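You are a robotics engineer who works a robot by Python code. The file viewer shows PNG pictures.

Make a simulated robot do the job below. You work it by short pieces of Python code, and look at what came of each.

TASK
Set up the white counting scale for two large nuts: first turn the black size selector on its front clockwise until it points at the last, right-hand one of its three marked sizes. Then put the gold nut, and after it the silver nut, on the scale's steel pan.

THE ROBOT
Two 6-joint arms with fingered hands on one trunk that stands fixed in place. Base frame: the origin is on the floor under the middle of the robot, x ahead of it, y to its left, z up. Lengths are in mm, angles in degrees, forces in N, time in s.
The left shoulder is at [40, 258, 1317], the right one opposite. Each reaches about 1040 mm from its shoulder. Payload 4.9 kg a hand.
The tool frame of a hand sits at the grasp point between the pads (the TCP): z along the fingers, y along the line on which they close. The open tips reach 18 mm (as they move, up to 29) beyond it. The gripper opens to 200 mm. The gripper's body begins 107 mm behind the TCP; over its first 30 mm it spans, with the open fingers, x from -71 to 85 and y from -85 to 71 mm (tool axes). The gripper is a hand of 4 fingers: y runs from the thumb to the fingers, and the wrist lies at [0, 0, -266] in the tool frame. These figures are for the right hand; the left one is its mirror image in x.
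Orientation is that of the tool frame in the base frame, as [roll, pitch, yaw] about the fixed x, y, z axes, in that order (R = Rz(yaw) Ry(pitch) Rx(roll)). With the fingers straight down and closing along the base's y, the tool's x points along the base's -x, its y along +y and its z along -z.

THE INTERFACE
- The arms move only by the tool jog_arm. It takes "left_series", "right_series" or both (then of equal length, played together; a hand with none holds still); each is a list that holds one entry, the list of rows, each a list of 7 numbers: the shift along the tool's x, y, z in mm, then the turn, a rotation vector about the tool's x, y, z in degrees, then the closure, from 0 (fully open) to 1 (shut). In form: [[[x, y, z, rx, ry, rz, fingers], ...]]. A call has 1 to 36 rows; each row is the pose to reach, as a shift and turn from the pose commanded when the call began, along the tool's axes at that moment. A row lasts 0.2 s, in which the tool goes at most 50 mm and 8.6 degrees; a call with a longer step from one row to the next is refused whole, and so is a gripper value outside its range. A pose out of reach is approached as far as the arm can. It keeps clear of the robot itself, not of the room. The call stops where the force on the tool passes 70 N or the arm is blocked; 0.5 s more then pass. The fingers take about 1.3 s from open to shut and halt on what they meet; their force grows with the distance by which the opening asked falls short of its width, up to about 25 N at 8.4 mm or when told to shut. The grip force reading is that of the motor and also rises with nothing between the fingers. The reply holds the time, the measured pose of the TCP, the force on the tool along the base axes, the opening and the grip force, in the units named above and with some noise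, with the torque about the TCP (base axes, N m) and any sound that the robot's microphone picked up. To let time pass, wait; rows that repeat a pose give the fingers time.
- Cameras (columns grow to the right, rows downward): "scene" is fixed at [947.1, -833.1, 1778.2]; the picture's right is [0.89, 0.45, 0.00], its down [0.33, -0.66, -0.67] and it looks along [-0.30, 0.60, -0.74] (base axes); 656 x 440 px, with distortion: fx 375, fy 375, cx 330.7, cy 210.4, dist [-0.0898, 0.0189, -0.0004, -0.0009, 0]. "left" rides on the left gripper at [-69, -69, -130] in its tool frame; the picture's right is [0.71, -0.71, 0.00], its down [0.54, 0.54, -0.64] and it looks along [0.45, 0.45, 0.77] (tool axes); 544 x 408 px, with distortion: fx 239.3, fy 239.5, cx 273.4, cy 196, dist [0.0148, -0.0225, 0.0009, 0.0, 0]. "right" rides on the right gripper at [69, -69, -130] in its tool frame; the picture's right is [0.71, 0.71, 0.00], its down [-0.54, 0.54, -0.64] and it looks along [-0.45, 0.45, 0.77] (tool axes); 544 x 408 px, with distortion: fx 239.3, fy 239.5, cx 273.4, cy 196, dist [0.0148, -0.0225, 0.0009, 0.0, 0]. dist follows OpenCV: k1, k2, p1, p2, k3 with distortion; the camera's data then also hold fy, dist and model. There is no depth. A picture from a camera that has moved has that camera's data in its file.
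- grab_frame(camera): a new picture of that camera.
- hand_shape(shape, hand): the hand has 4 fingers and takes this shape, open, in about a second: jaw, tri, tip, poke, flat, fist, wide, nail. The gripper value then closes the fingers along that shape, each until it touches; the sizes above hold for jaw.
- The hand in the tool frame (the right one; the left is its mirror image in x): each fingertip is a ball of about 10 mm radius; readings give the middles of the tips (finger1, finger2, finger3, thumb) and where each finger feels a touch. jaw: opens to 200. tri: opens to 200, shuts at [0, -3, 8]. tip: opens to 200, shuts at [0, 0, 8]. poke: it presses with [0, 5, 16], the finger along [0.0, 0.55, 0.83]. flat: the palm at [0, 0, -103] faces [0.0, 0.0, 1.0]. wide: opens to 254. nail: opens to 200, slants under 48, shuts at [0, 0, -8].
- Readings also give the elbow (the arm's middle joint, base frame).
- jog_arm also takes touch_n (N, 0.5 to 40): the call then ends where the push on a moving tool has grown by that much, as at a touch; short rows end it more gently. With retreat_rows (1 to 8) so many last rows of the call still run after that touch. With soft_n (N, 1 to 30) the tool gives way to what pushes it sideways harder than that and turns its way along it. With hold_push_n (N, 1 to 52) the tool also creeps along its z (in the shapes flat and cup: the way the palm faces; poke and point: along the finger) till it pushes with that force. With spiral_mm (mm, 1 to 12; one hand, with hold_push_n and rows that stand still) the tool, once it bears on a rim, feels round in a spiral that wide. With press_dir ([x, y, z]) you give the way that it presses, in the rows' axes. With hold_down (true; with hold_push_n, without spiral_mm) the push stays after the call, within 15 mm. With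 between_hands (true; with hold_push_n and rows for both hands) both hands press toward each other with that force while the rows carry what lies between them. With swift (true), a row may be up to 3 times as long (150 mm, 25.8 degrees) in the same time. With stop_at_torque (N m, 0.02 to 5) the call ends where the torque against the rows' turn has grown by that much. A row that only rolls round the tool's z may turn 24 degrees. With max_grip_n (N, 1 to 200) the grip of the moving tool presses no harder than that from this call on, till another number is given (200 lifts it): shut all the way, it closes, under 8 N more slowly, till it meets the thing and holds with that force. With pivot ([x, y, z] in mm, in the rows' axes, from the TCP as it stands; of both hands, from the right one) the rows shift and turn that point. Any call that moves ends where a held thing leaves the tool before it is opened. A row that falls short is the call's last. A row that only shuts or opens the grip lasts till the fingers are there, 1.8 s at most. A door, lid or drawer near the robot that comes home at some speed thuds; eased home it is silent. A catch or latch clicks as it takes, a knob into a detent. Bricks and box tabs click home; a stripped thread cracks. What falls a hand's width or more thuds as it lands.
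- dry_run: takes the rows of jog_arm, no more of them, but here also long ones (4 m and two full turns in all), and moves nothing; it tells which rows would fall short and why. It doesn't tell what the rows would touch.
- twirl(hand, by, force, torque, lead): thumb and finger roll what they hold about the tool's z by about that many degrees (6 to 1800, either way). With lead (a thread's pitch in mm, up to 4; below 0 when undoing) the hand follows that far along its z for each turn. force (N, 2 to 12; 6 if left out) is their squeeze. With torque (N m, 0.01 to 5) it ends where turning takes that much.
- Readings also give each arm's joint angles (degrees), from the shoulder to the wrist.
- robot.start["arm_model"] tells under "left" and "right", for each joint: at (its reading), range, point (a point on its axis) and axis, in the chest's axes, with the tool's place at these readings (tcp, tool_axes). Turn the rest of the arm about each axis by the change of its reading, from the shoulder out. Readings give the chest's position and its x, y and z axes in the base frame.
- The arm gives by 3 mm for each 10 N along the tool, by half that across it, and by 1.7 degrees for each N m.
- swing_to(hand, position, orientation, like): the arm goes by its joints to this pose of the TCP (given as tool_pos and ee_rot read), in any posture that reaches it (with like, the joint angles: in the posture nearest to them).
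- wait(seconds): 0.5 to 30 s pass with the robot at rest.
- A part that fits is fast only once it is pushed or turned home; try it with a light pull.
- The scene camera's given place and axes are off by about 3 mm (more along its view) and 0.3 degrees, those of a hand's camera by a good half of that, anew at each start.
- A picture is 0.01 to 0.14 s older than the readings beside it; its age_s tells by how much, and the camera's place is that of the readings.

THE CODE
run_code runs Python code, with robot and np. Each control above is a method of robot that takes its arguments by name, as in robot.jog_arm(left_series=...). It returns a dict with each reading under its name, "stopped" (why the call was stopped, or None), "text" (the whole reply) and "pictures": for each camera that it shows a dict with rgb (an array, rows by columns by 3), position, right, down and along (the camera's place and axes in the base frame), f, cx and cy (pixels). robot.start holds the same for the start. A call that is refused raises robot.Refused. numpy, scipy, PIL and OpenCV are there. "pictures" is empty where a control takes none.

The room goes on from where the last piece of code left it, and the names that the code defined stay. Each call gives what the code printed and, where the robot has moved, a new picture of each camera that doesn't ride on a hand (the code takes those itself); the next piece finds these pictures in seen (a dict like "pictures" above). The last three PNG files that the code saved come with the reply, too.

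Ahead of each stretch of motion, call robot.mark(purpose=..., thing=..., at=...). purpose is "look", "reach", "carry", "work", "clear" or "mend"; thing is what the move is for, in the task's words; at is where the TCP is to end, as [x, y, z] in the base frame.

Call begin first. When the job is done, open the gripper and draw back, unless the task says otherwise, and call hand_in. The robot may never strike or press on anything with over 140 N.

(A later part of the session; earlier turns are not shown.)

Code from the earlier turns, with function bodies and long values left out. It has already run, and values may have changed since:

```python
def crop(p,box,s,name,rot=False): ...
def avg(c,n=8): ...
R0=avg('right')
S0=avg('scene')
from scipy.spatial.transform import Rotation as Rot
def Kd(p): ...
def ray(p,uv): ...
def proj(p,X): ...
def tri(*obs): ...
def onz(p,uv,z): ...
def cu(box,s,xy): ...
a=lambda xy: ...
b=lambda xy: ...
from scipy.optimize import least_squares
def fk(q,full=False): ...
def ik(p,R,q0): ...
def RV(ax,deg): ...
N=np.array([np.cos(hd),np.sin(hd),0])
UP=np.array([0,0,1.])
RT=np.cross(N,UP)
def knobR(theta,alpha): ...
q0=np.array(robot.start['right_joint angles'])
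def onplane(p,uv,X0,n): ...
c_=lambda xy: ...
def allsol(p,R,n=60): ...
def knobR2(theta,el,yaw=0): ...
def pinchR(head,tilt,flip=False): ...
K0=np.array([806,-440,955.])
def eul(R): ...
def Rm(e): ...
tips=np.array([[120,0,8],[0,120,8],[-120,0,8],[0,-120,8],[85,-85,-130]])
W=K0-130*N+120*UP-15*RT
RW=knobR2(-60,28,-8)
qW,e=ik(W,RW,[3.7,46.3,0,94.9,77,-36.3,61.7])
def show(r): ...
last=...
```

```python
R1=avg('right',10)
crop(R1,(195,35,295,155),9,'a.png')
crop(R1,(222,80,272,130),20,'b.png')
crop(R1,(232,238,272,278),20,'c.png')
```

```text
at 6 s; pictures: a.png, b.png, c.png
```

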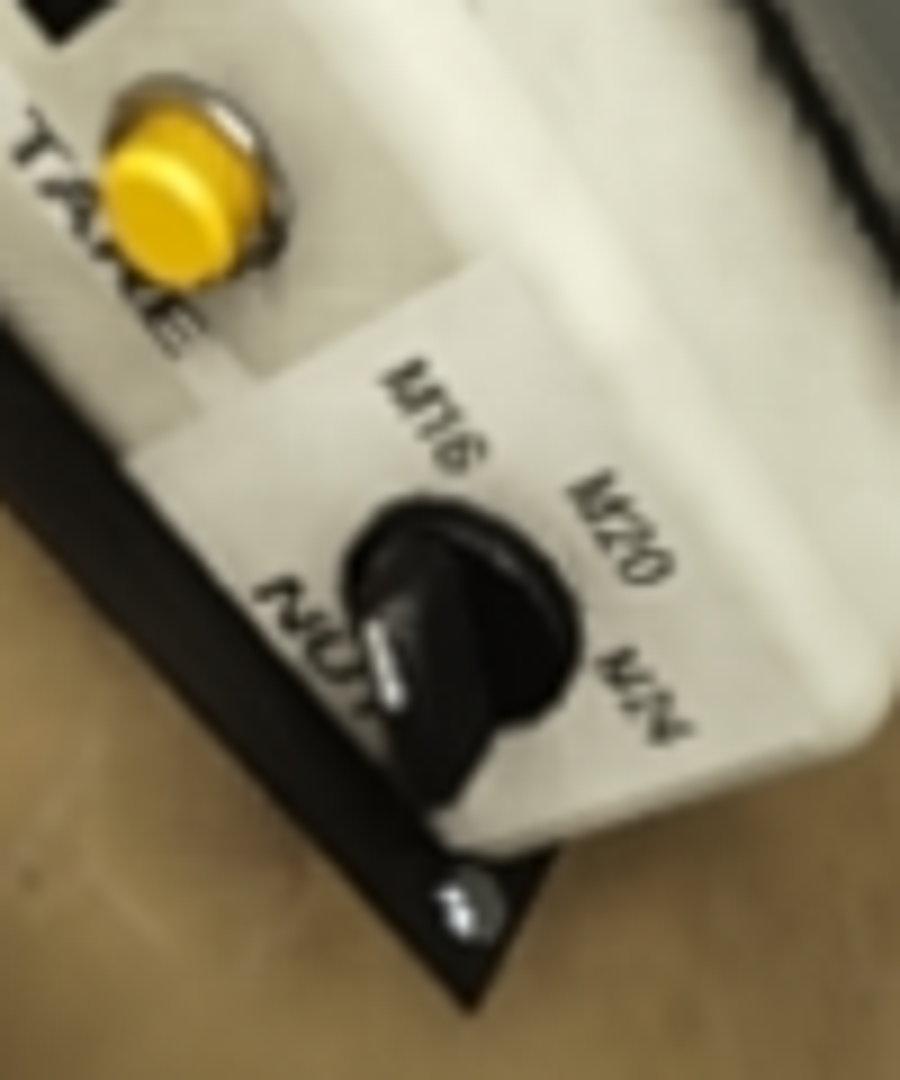

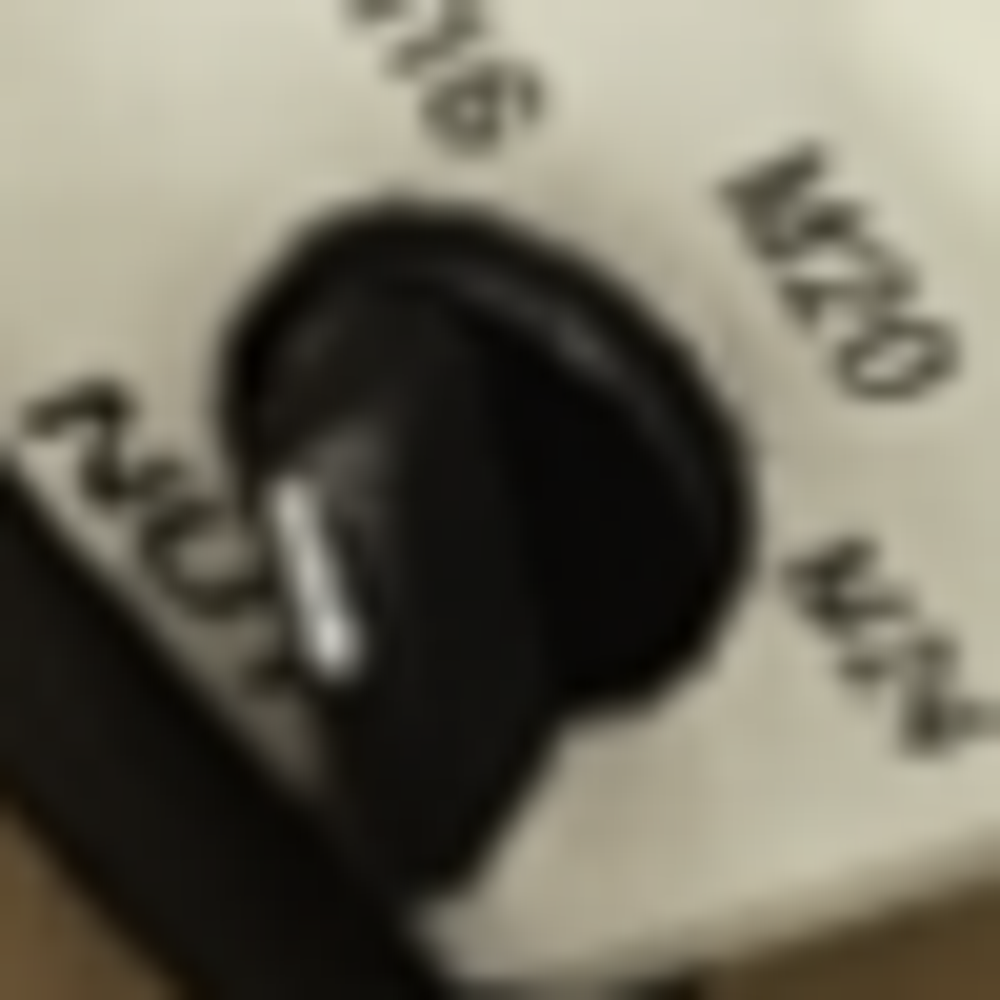

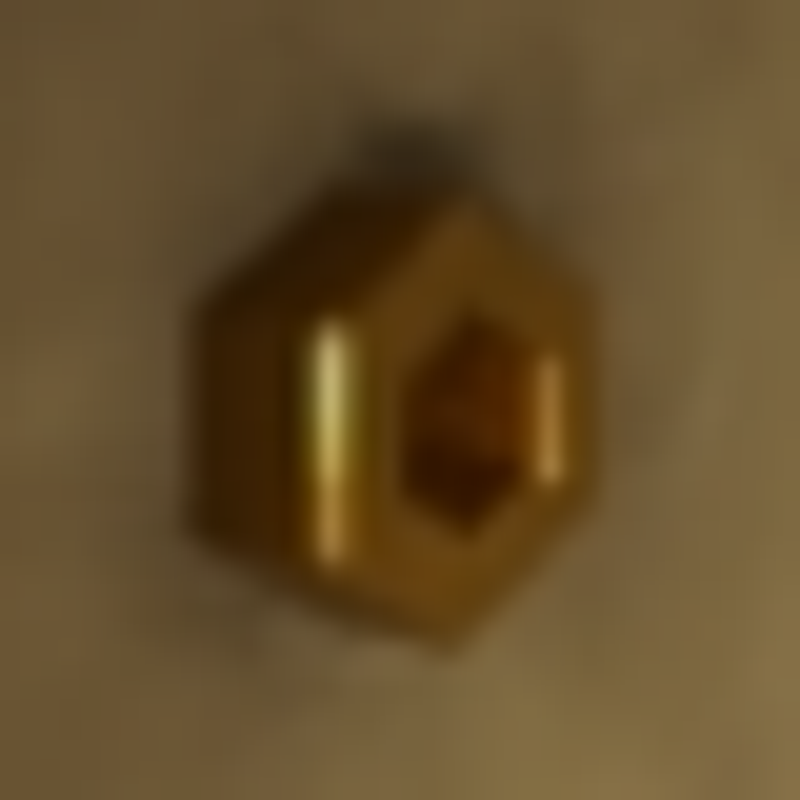

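```python
a1=lambda xy:cu((195,35),9,xy); b1=lambda xy:cu((222,80),20,xy)
print('screw',tri((R1,a1((466,908))),(R0,a((117,115))),(S0,b((132,769)))),tri((R1,a1((466,908))),(S0,b((132,769)))))
print('corner',tri((R1,a1((470,1015))),(R0,a((78,80))),(S0,b((97,802)))))
print('btn',tri((R1,a1((165,222))),(R0,c_((300,285))),(S0,b((155,446)))))
print('pointer',tri((R1,b1((313,580))),(R0,c_((665,385)))))
for nm,u,v in [('M16',(432,415),(555,218)),('M20',(622,530),(728,155)),('M24',(642,698),(868,232))]:
    print(nm,tri((R1,a1(u)),(R0,c_(v))))
print('gold',tri((R1,cu((232,238),20,(468,425))),(R0,cu((127,159),20,(395,445))),(S0,cu((259,354),20,(397,385)))))
print('gold',tri((R1,cu((232,238),20,(468,425))),(S0,cu((259,354),20,(397,385)))))
# panel plane: from scene top-front edge of the body
for z in (995,1000,1005):
    print(z,[round(float(onz(S0,b(q),z)@N),1) for q in [(247,90),(190,430),(160,650)]])
for dN in (686,690,694):
    P0=N*dN
    f=lambda uv:(lambda X:np.array([X@RT,X[2]]))(onplane(R1,uv,P0,N))
    m=[f(a1(u)) for u in [(432,415),(622,530),(642,698)]]
    pts=np.array([f(b1(u)) for u in [(300,243),(400,200),(500,215),(600,268),(690,350),(745,455),(755,540)]])
    r=least_squares(lambda x:np.linalg.norm(pts-x[:2],axis=1)-x[2],[635,955,18]).x
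    print(dN,'skirt',r,'marks',[(round(np.degrees(np.arctan2(*(k-r[:2])))),round(np.linalg.norm(k-r[:2]))) for k in m])
    for pr in (24,28,32):
        print('    ptr',pr,[(lambda X:np.array([X@RT,X[2]])-r[:2])(onplane(R1,b1(u),N*(dN-pr),N)) for u in [(287,485),(340,675),(430,895)]])
sc=lambda xy:cu((340,295),22,xy)
for q,z in [((265,255),965),((225,580),945),((420,280),965),((380,600),945)]: print(onz(S0,sc(q),z)@N)
```

```text
screw (array([ 840.5, -479.6,  908.5]), [1.2, 1.0, 1.9]) (array([ 840.3, -479.6,  907.5]), [1.5, 1.5])
corner (array([ 833.2, -495.6,  903.2]), [0.9, 1.6, 2.4])
btn (array([ 798.9, -371.8,  965.5]), [0.5, 1.7, 2.0])
pointer (array([ 802.5, -429.3,  958.5]), [1.0, 1.0])
M16 (array([ 824. , -405.9,  968.9]), [1.2, 1.2])
M20 (array([ 833.9, -430.2,  981.1]), [0.5, 0.5])
M24 (array([ 840.9, -454.6,  965.7]), [1.0, 1.0])
gold (array([ 715.1, -626.3,  917.7]), [1.9, 2.0, 3.8])
gold (array([ 714.6, -627.4,  916.6]), [2.8, 2.8])
995 [686.8, 685.9, 688.2]
1000 [686.9, 686.0, 688.3]
1005 [686.9, 686.1, 688.3]
686 skirt [632.2 954.3  17.6] marks [(-58, 30), (-2, 31), (56, 28)]
    ptr 24 [array([-13.9,   6.6]), array([-1.3, -0.7]), array([15.4, -7.8])]
    ptr 28 [array([-15.8,  10.8]), array([-3.4,  3.6]), array([13. , -3.3])]
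    ptr 32 [array([-17.6,  15. ]), array([-5.5,  8. ]), array([10.6,  1.2])]
690 skirt [634.1 950.4  18. ] marks [(-58, 31), (-2, 32), (56, 29)]
    ptr 24 [array([-14. ,   6.3]), array([-1.1, -1.2]), array([15.9, -8.4])]
    ptr 28 [array([-15.8,  10.5]), array([-3.2,  3.2]), array([13.5, -3.9])]
    ptr 32 [array([-17.6,  14.7]), array([-5.3,  7.5]), array([11.1,  0.6])]
694 skirt [635.9 946.5  18.3] marks [(-58, 31), (-2, 32), (56, 29)]
    ptr 24 [array([-14.1,   5.9]), array([-1. , -1.7]), array([16.4, -9.1])]
    ptr 28 [array([-15.9,  10.2]), array([-3. ,  2.7]), array([14. , -4.5])]
    ptr 32 [array([-17.7,  14.4]), array([-5.1,  7.1]), array([11.6, -0. ])]
658.7526083430822
660.0574672508568
675.7534868106421
676.9130533600356
at 6 s; pictures: none, as the robot has not moved
```

```python
from scipy.spatial.transform import Slerp
from scipy.interpolate import PchipInterpolator
def cur(r=None):
    r=r or last
    return np.array(r['right_tool_pos'],float),Rm(r['right_ee_rot'])
def torows(poses,base=None):
    p0,R0_=base or cur()
    return [[float(v) for v in np.r_[R0_.T@(p-p0),Rot.from_matrix(R0_.T@R).as_rotvec(degrees=True),g]] for p,R,g in poses]
def ease(t): return t*t*(3-2*t)
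def seg(pa,Ra,pb,Rb,n,g,e=ease):
    sl=Slerp([0,1],Rot.from_matrix([Ra,Rb]))
    out=[]
    for i in range(1,n+1):
        t=e(i/n);out.append((pa+(pb-pa)*t,sl(t).as_matrix(),g(i/n) if callable(g) else g))
    return out
def check(poses,q=None):
    q=np.array(q if q is not None else last['right_joint angles']);worst=0;dq=0
    for p,R,g in poses:
        qn,e=ik(p,R,q);worst=max(worst,e);dq=max(dq,np.abs(qn-q).max());q=qn
    print('ik worst',round(worst,1),'max dq',round(dq,1),'end',q);return q
def KP(n,rt=633.3,z=952.5): return N*n+RT*rt+UP*z
EL=16
Rg=knobR2(-60,EL)
Tg=KP(661.5)-8*Rg[:,2]
pre=Tg-42*Rg[:,2]+10*UP
p,R=cur()
poses=seg(p,R,pre,Rg,10,lambda t:min(0.78,0.78*t/0.5))
qq=check(poses)
qq=check([(Tg,knobR2(th,EL),0) for th in range(-60,66,5)],qq)
qq=check([(Tg,knobR2(th,EL,(th+60)/120*6),0) for th in range(-60,66,5)],qq)
print(robot.dry_run(right_series=[torows(poses)])['text'])
```

```text
ik worst 0.0 max dq 9.6 end [  8.1  38.1   0.   87.9  82.  -32.2  46. ]
ik worst 0.0 max dq 9.0 end [ 15.2  31.1   0.   79.   82.3 -34.7 163.6]
ik worst 0.0 max dq 125.0 end [ 17.7  32.4   0.   74.2  96.5 -41.6 152.7]
every row is in reach
right fingertips at the last pose, as now bent (base frame): [[785.0, -413.0, 1075.0], [800.0, -547.0, 1001.0], [744.0, -483.0, 873.0], [729.0, -347.0, 946.0]]
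at 6 s; pictures: scene
```

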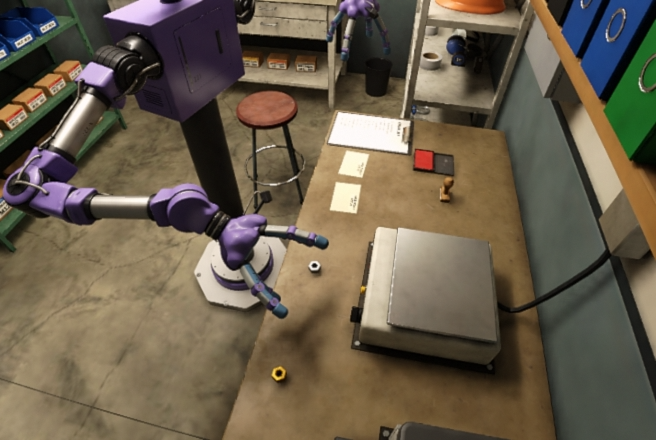

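```python
robot.mark(purpose='reach',thing='black size selector',at=[float(v) for v in Tg])
last=robot.jog_arm(right_series=[torows(poses)]);show(last)
print(pre,eul(Rg))
R2=avg('right',8);crop(R2,(0,0,544,408),2,'a.png')
S2=avg('scene',6);crop(S2,(220,230,400,370),6,'b.png')
```

```text
stopped None t 8.3
  tool_pos [756.9, -449.5, 975.3]
  ee_rot [137.9, -68.2, 59.7]
  ft_force [0.3, 0.3, -0.5]
  wrist_torque [0.02, 0.0, 0.0]
  gripper_width 48.1
  gripper_force 0.0
  fingertips [[32.7, -0.2, 8.4], [-0.4, 31.2, 7.8], [-32.2, 0.9, 8.0], [0.2, -34.7, 8.4]]
  joint angles [7.9, 38.1, 0.0, 88.1, 82.5, -32.2, 45.4]
   ["right joints allow a turn about the tool's z of: [120.0, -220.0]"]
[ 758.  -450.3  976.3] [137.9 -68.2  59.4]
at 8 s; pictures: scene, a.png, b.png
```

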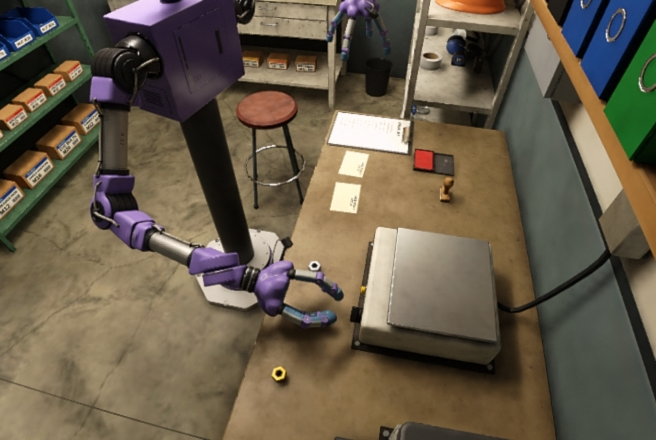

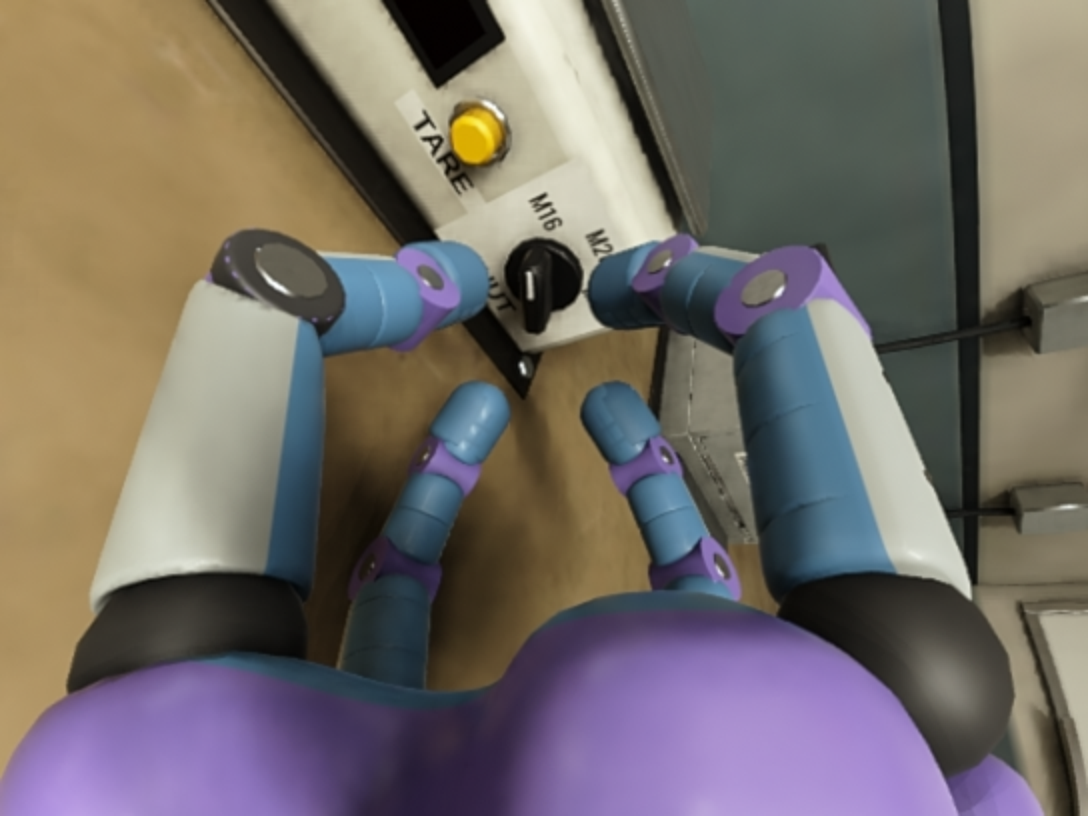

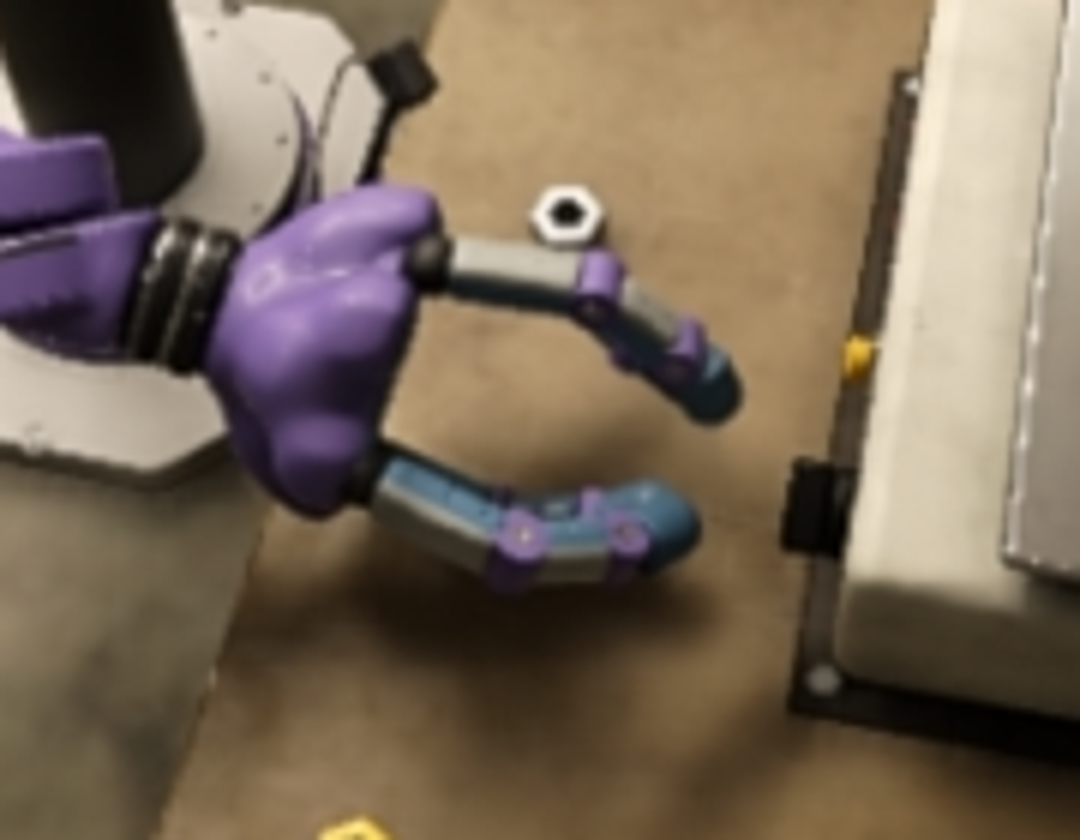

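```python
p,R=cur()
tl=lambda X:R.T@(X-p)
h2=lambda xy:cu((0,0),2,xy)
b2=lambda xy:cu((220,230),6,xy)
print('f1 PIP',tl(onplane(R2,h2((763,288)),p-10*R[:,1],R[:,1])),'DIP',tl(onplane(R2,h2((660,260)),p-9*R[:,1],R[:,1])))
print('th PIP',tl(onplane(R2,h2((290,270)),p+10*R[:,0],R[:,0])),'DIP',tl(onplane(R2,h2((430,277)),p+9*R[:,0],R[:,0])))
print('f2 PIP',tl(onplane(R2,h2((722,567)),p+10*R[:,0],R[:,0])))
print('f3 PIP',tl(onplane(R2,h2((368,567)),p-10*R[:,1],R[:,1])))
print('scene f2 PIP',tl(onplane(S2,b2((524,536)),p+10*R[:,0],R[:,0])),'outer',tl(onplane(S2,b2((515,592)),p,R[:,0])),'palm',tl(onplane(S2,b2((315,520)),p,R[:,0])))
print('tips proj',proj(R2,np.array(last['right_fingertips'])@R.T+p)*2+.5)
crop(R2,(240,95,310,175),12,'a.png')
crop(R2,(190,40,310,205),6,'b.png')
```

```text
f1 PIP [ 68.8 -10.  -47.1] DIP [52.5 -9.  -8. ]
th PIP [ 10.  -75.4 -49.3] DIP [  9.  -51.3 -16.3]
f2 PIP [ 10.   69.8 -48.2]
f3 PIP [-71.1 -10.  -47.9]
scene f2 PIP [ 10.   70.8 -52.1] outer [  0.   88.2 -49.6] palm [   0.    84.4 -126.1]
tips proj [[617.3 297.2]
 [603.1 404.2]
 [489.  405.8]
 [470.4 293.1]]
at 8 s; pictures: a.png, b.png
```

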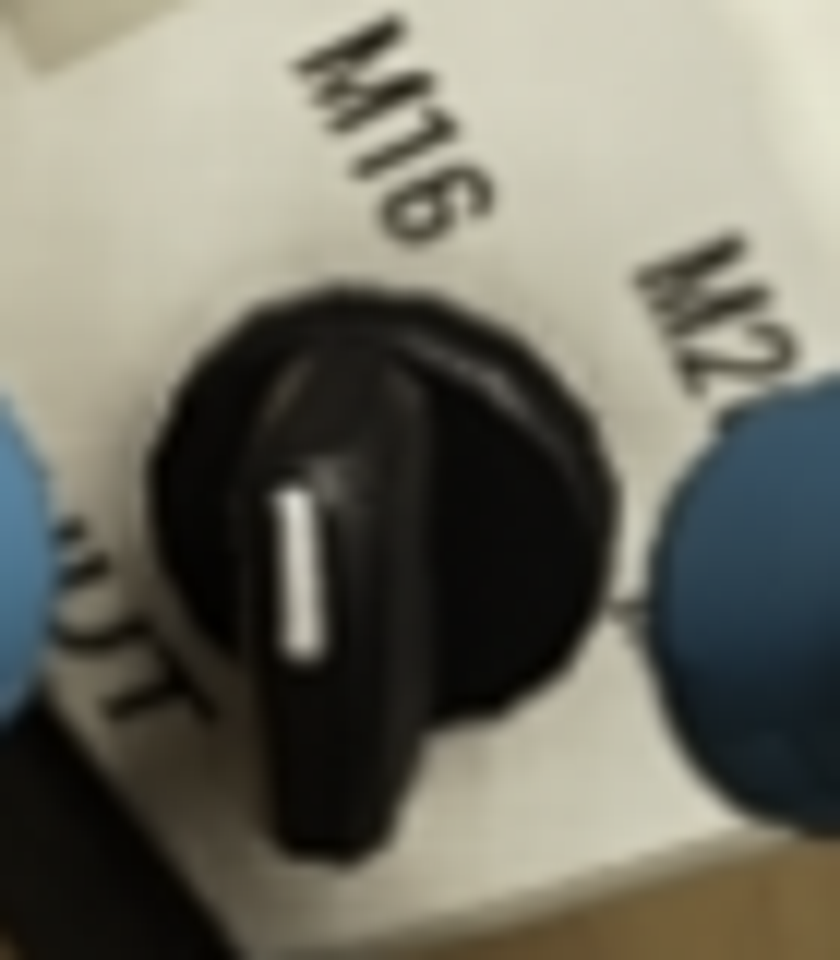

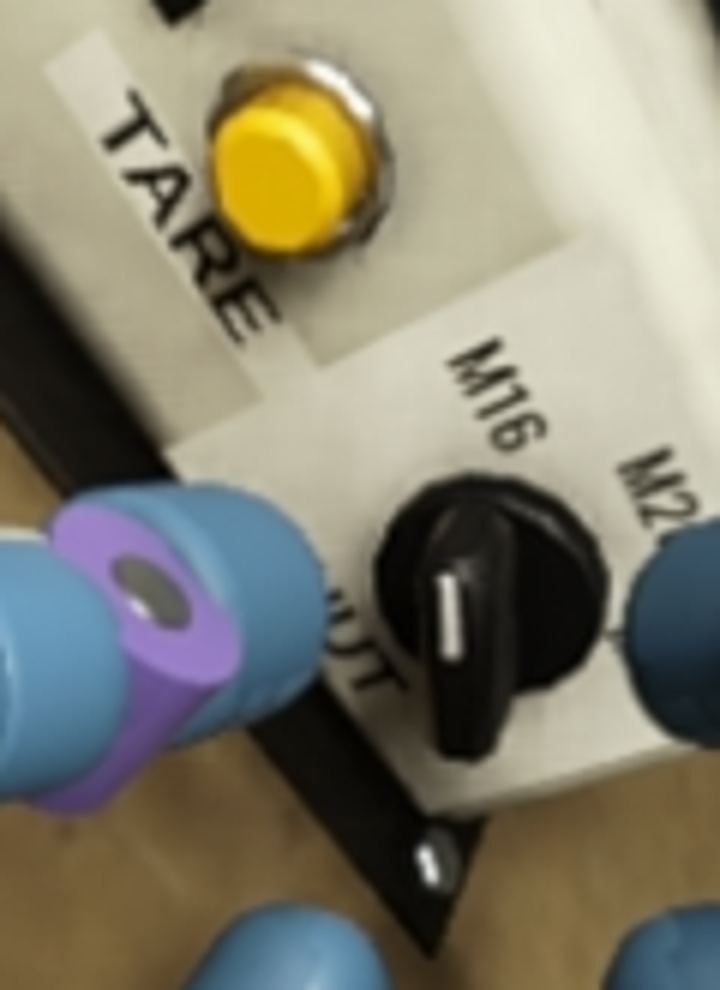

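```python
def trap(t,a=0.2):
    v=1/(1-a)
    if t<a: return v*t*t/(2*a)
    if t>1-a: return 1-v*(1-t)**2/(2*a)
    return v*(t-a/2)
a2=lambda xy:cu((240,95),12,xy); bb=lambda xy:cu((190,40),6,xy)
loc=lambda X:np.array([X@N,X@RT,X[2]])
for nm,o in dict(p1=[(R2,a2((291,490))),(R1,b1((287,485)))],p2=[(R2,a2((303,658))),(R1,b1((340,675)))],M16=[(R2,a2((395,130))),(R1,a1((432,415))),(R0,c_((555,218)))],corner=[(R2,bb((432,960))),(R1,a1((470,1015))),(R0,a((78,80))),(S0,b((97,802)))]).items():
    X,e=tri(*o);print(nm,loc(X),e)
for dN in (686,688,690):
    pts=np.array([loc(onplane(R2,a2(u),N*dN,N))[1:] for u in [(190,375),(255,310),(350,283),(440,293),(520,335),(580,400),(617,490)]])
    print(dN,least_squares(lambda x:np.linalg.norm(pts-x[:2],axis=1)-x[2],[635,955,18]).x)
for dN in (659,661,663):
    print(dN,[loc(onplane(R2,a2(u),N*dN,N))[1:] for u in [(291,490),(303,658),(325,865),(248,650),(385,650)]])
Rp=knobR2(-135,33)
Pc=KP(600,622,1016)
poses=seg(p,R,Pc,Rp,12,0.78,trap);check(poses)
robot.mark(purpose='reach',thing='black size selector',at=[float(v) for v in KP(660,618,947)])
last=robot.jog_arm(right_series=[torows(poses)]);show(last)
last=robot.hand_shape(shape='poke',hand='right');show(last)
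R3=avg('right',6);crop(R3,(0,0,544,408),2,'a.png')
S3=avg('scene',4);crop(S3,(220,200,400,370),6,'b.png')
```

```text
p1 [663.5 619.  959.3] [0.1, 0.1]
p2 [662.5 631.  953. ] [0.1, 0.1]
M16 [692.9 609.1 965.2] [0.3, 1.1, 1.2]
corner [674.3 696.6 903. ] [0.5, 0.8, 1.5, 2.6]
686 [632.4 953.   17.8]
688 [633.3 951.9  18. ]
690 [634.2 950.7  18.1]
659 [array([617.1, 962. ]), array([629.1, 955.4]), array([645.9, 946.7]), array([627. , 951.9]), array([630.6, 961.4])]
661 [array([618. , 960.8]), array([630.1, 954. ]), array([647.2, 945.3]), array([628.1, 950.5]), array([631.7, 960.2])]
663 [array([618.9, 959.6]), array([631.2, 952.7]), array([648.4, 943.8]), array([629.1, 949.2]), array([632.7, 958.9])]
ik worst 0.0 max dq 4.6 end [ 14.6  41.6   0.   95.7  71.3 -62.    3.4]
stopped None t 11.1
  tool_pos [741.9, -441.4, 1016.8]
  ee_rot [122.9, 0.1, 105.0]
  ft_force [-0.1, 0.6, 0.1]
  wrist_torque [-0.01, -0.01, -0.05]
  gripper_width 43.1
  gripper_force 0.0
  fingertips [[32.7, -0.2, 8.4], [-0.4, 31.2, 7.8], [-32.2, 0.9, 8.0], [-0.2, -31.5, 8.0]]
  joint angles [14.5, 41.6, 0.0, 95.9, 70.8, -61.9, 3.7]
   ["right joints allow a turn about the tool's z of: [170.0, -170.0]"]
stopped None t 12.7
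  tool_pos [742.0, -441.5, 1016.6]
  ee_rot [122.9, 0.0, 104.9]
  ft_force [-0.1, 0.3, 0.0]
  wrist_torque [0.01, 0.0, 0.0]
  gripper_width 0.2
  gripper_force 0.2
  fingertips [[31.9, -0.1, -34.2], [-0.5, 32.2, -33.5], [-32.1, 0.3, -35.0], [-0.3, 4.2, 4.9]]
  joint angles [14.5, 41.6, 0.0, 95.9, 70.8, -61.9, 3.9]
   []
at 13 s; pictures: scene, a.png, b.png
```

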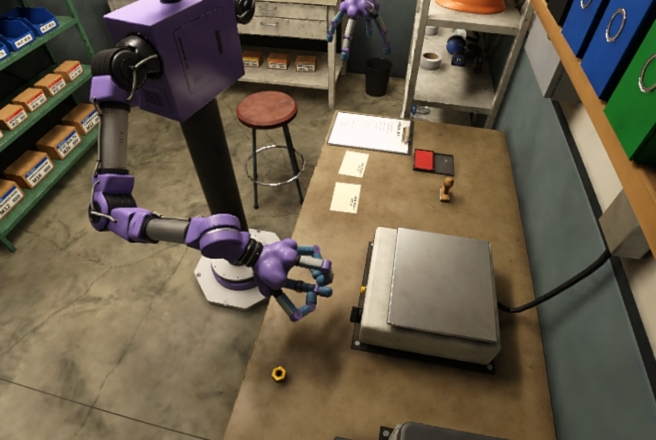

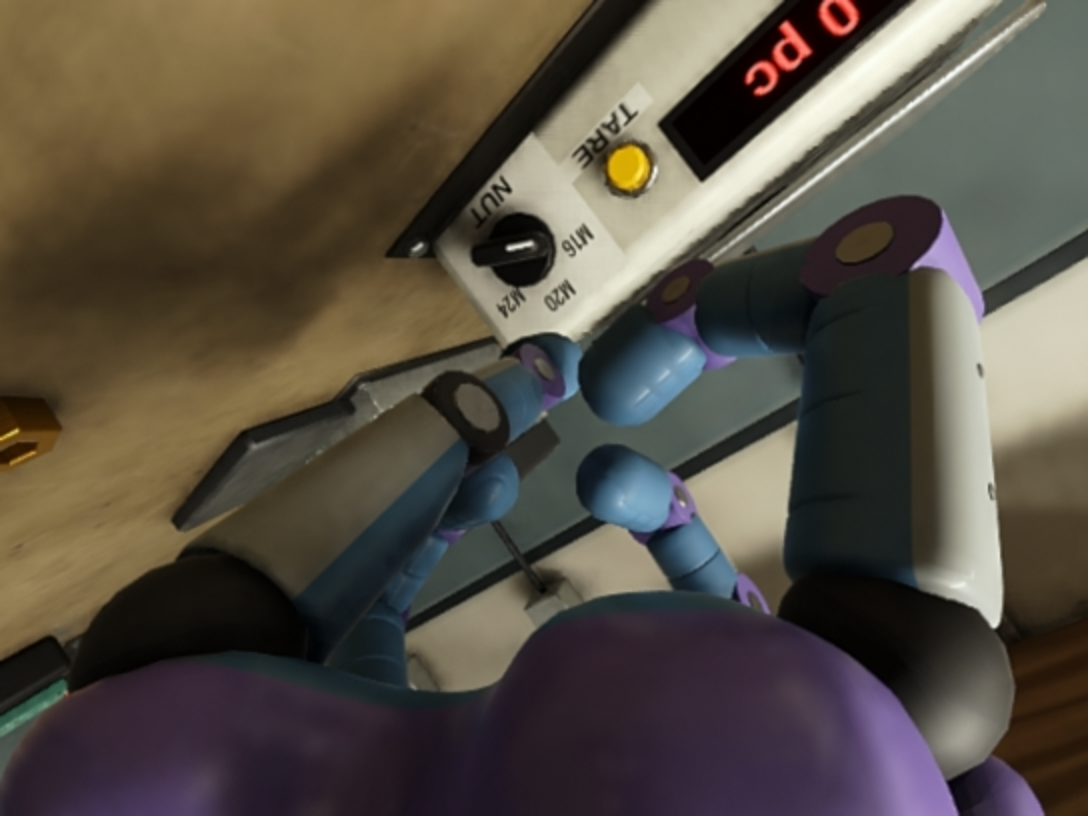

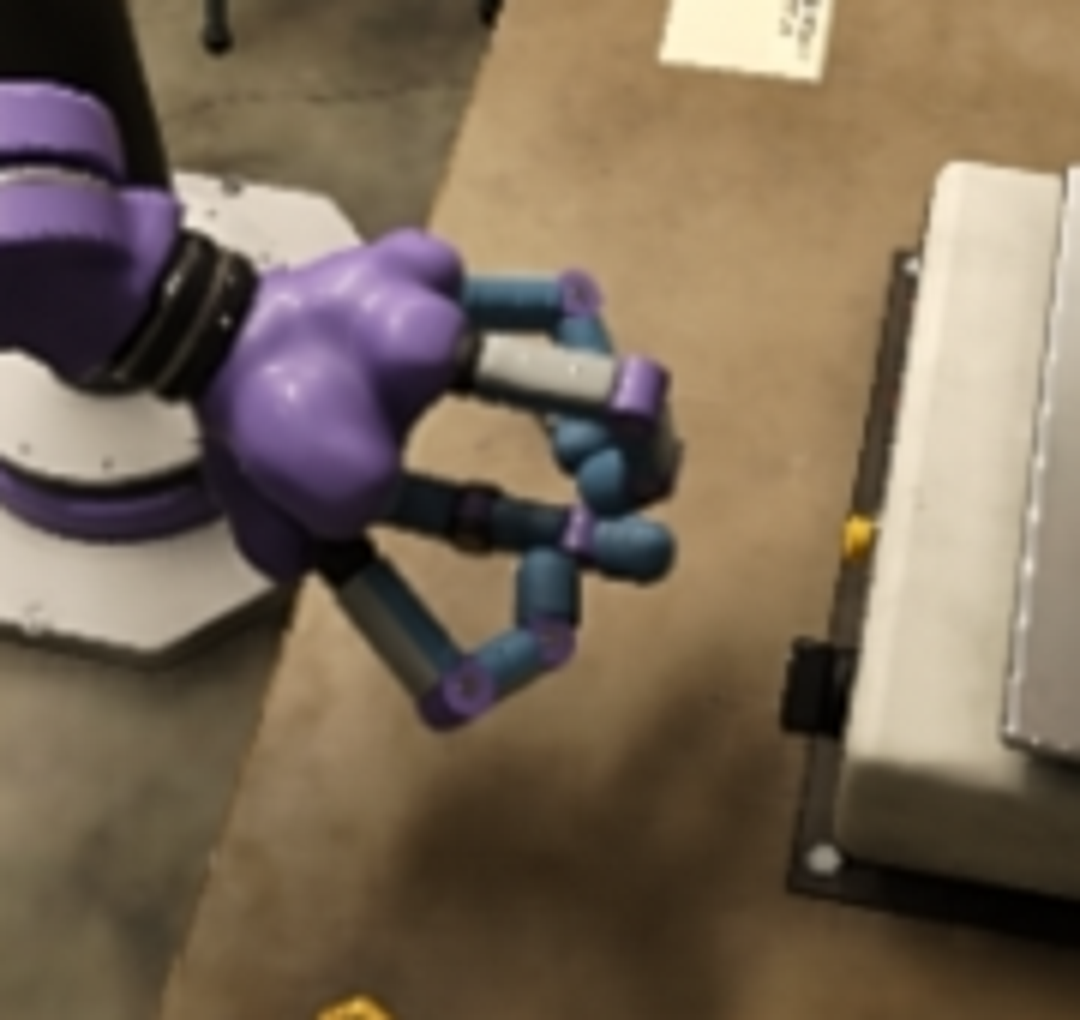

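```python
KC=np.array([633.2,951.9]);TB=np.array([-0.3,4.2,4.9])
Rp=knobR2(-135,29)
def ballpos(th,aa,ll,n):
    t=np.radians(th);u=np.array([np.sin(t),np.cos(t)]);v=np.array([np.cos(t),-np.sin(t)])
    c=KC+aa*u+ll*v
    return KP(n,c[0],c[1])
def spline(ps,Rs,n,g,e=trap,w=None):
    ps=np.array(ps,float)
    d=np.array([max(np.linalg.norm(ps[i+1]-ps[i]),3*np.degrees(Rot.from_matrix(Rs[i].T@Rs[i+1]).magnitude())) for i in range(len(ps)-1)]) if w is None else np.array(w,float)
    s=np.r_[0,np.cumsum(d)]/d.sum()
    f=PchipInterpolator(s,ps);sl=Slerp(s,Rot.from_matrix(Rs))
    out=[]
    for i in range(1,n+1):
        t=min(max(e(i/n),0),s[-1]);out.append((f(t),sl(t).as_matrix(),g(i/n) if callable(g) else g))
    return out
p,R=cur()
B0=ballpos(-62,13,-20,666.5)
T0=B0-Rp@TB
poses=spline([p,T0-22*N+2*UP,T0],[R,Rp,Rp],9,0.78,ease,w=[2,1]);check(poses)
for x in poses: print(loc(x[0]+x[1]@TB))
robot.mark(purpose='reach',thing='black size selector',at=[float(v) for v in T0])
last=robot.jog_arm(right_series=[torows(poses)]);show(last)
p,R=cur();print('ball',loc(p+R@np.array(last['right_fingertips'][3])),loc(B0))
R4=avg('right',6);crop(R4,(0,0,544,408),2,'a.png');crop(R4,(220,130,340,230),9,'c.png')
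S4=avg('scene',6);crop(S4,(300,270,400,360),10,'b.png')
```

```text
ik worst 0.0 max dq 4.0 end [ 19.3  28.2   0.   81.2  65.3 -52.  -13.9]
[ 608.4  620.2 1011.2]
[613.3 618.4 995.3]
[620.5 616.3 975. ]
[629.6 614.3 956.2]
[639.4 612.8 944.5]
[649.1 612.1 941.6]
[657.9 612.  940.7]
[664.1 612.2 940.4]
[666.5 612.3 940.3]
stopped None t 14.9
  tool_pos [798.3, -418.9, 937.7]
  ee_rot [119.1, 0.2, 105.4]
  ft_force [-0.2, 0.2, -0.3]
  wrist_torque [0.01, 0.0, 0.01]
  gripper_width 0.2
  gripper_force 0.1
  fingertips [[34.2, 0.4, -38.9], [0.2, 34.1, -38.2], [-34.3, -0.2, -38.2], [-0.4, 0.9, 8.0]]
  joint angles [19.6, 28.3, 0.0, 80.6, 66.1, -52.0, -14.9]
   ["right joints allow a turn about the tool's z of: [180.0, -150.0]"]
ball [668.  613.9 934.6] [666.5 612.3 940.3]
at 15 s; pictures: scene, a.png, c.png, b.png
```

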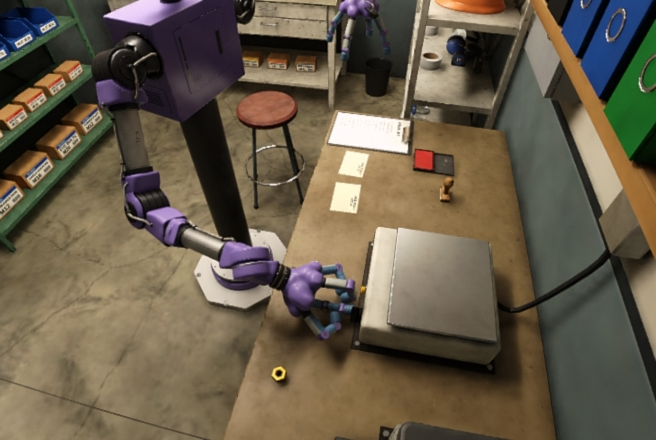

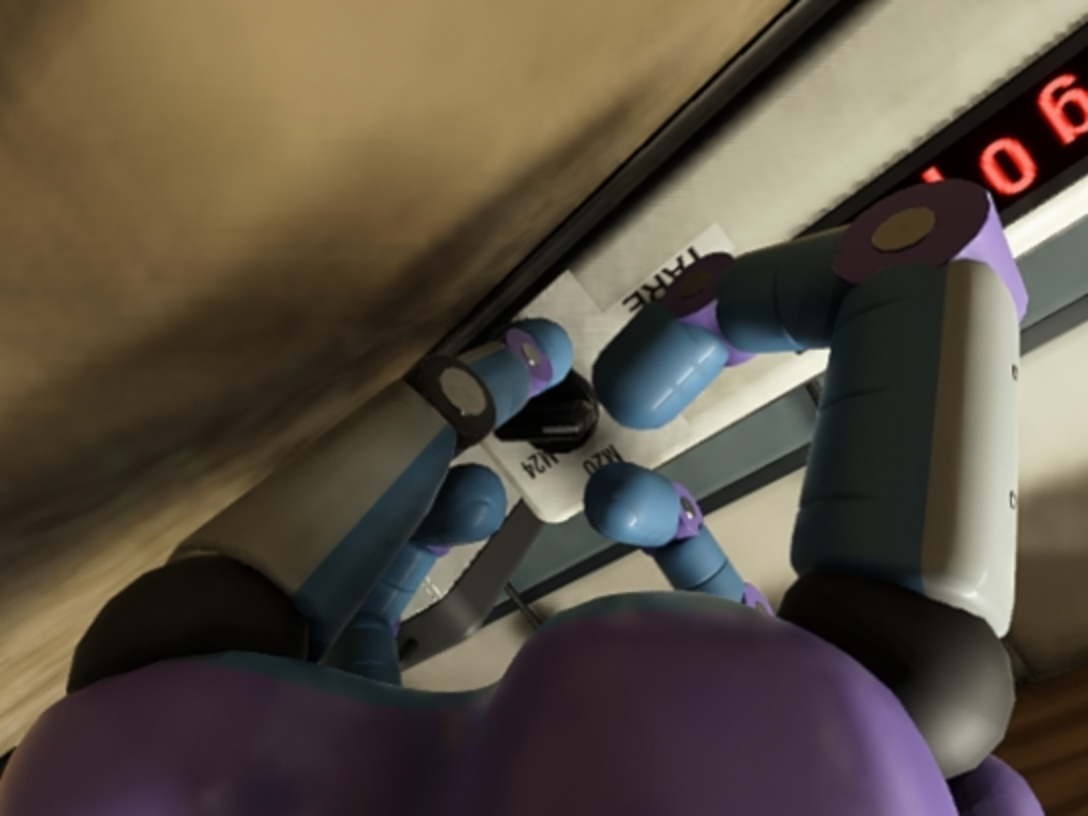

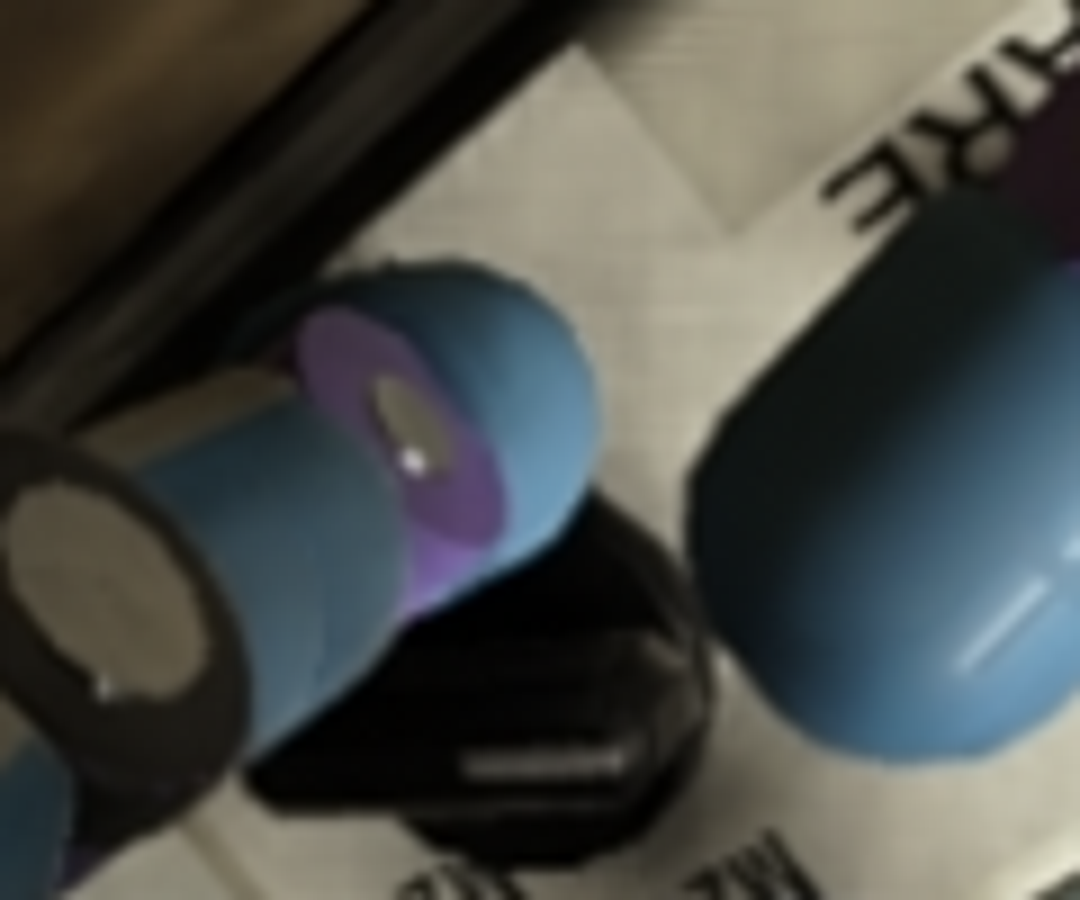

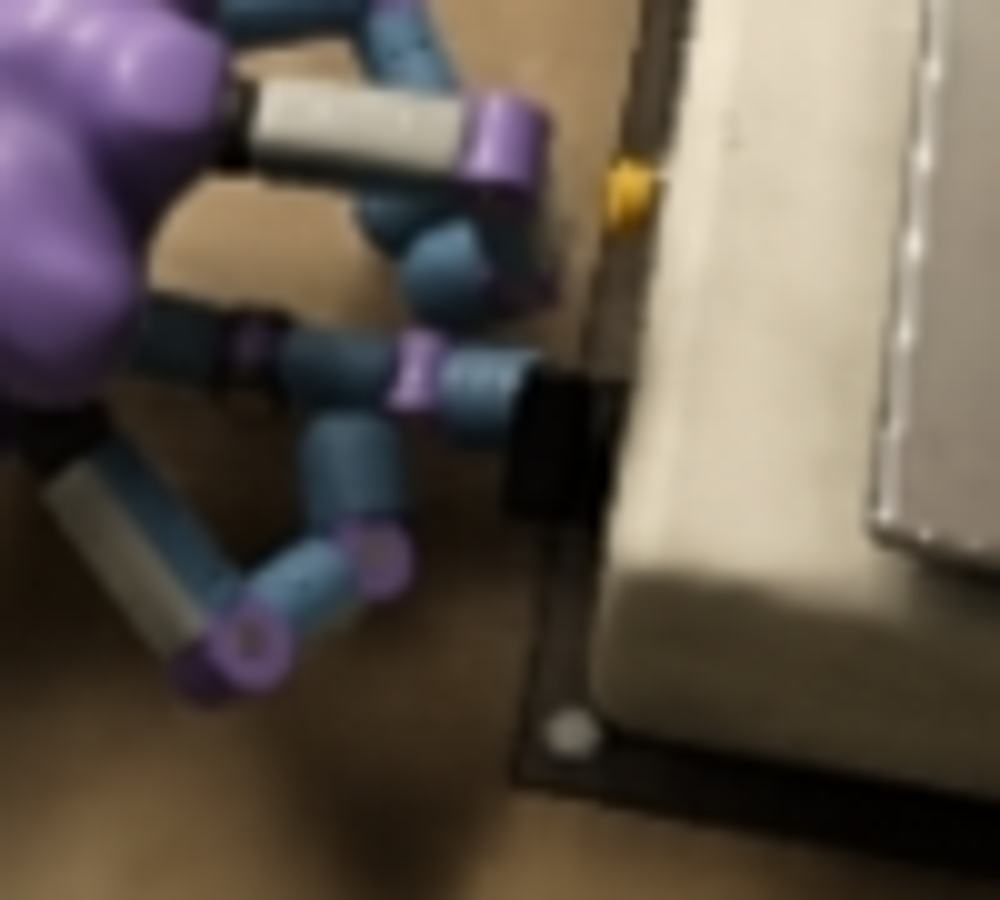

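```python
c4=lambda xy:cu((220,130),9,xy)
for nm,o in dict(p1=[(R4,c4((622,762))),(R2,a2((291,490))),(R1,b1((287,485)))],p2=[(R4,c4((465,765))),(R2,a2((303,658))),(R1,b1((340,675)))]).items():
    X,e=tri(*o);print(nm,loc(X),e)
TB=np.array([-0.3,0.7,8.0])
bc=p+R@TB
print('ball px',(proj(R4,bc)-[220,130]+.5)*9,'r px for 10mm',9*239.3*10/np.linalg.norm(bc-R4['position']))
print('T0',T0,'meas',p)
```

```text
p1 [660.2 618.1 961.8] [1.2, 0.8, 0.8]
p2 [660.1 630.  955. ] [0.4, 0.5, 0.4]
ball px [[486.2 413.6]] r px for 10mm 127.12482362166733
T0 [ 797.6 -417.5  939. ] meas [ 798.3 -418.9  937.7]
at 15 s; pictures: none, as the robot has not moved
```

```python
KC=np.array([632.9,952.3])
p,R=cur();bc=p+R@TB
Bs=ballpos(-62,13,-15.7,666)
poses=[((bc+Bs)/2-Rp@TB,Rp,0.78),(Bs-Rp@TB,Rp,0.78)]
for th in list(np.linspace(-62,52,12)[1:])+[58,60]:
    poses.append((ballpos(th,13,-15.7,666)-Rp@TB,Rp,0.78))
robot.mark(purpose='work',thing='black size selector',at=[float(v) for v in poses[-1][0]])
last=robot.jog_arm(right_series=[torows(poses)],touch_n=22);show(last)
p,R=cur();print('ball',loc(p+R@np.array(last['right_fingertips'][3])),loc(poses[-1][0]+Rp@TB))
R5=avg('right',6);crop(R5,(0,0,544,408),2,'a.png');crop(R5,(200,110,320,210),9,'c.png')
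S5=avg('scene',6);crop(S5,(300,270,400,360),10,'b.png')
```

```text
stopped None t 18.3
  tool_pos [801.7, -441.2, 977.8]
  ee_rot [119.0, 0.0, 105.1]
  ft_force [0.7, 0.0, 0.7]
  wrist_torque [0.02, -0.03, 0.02]
  gripper_width 0.2
  gripper_force 0.2
  fingertips [[34.2, 0.4, -38.9], [0.2, 34.1, -38.2], [-34.3, -0.2, -38.2], [-0.4, 0.9, 8.0]]
  joint angles [21.7, 31.7, 0.0, 81.6, 68.4, -55.4, -11.5]
   ['right_touch: [-, -, -, [-6.3, -8.5, 12.4]]', "right joints allow a turn about the tool's z of: [180.0, -160.0]", 'heard: click, click']
ball [665.4 636.4 974.7] [666.  636.3 972.4]
at 18 s; pictures: scene, a.png, c.png, b.png
```

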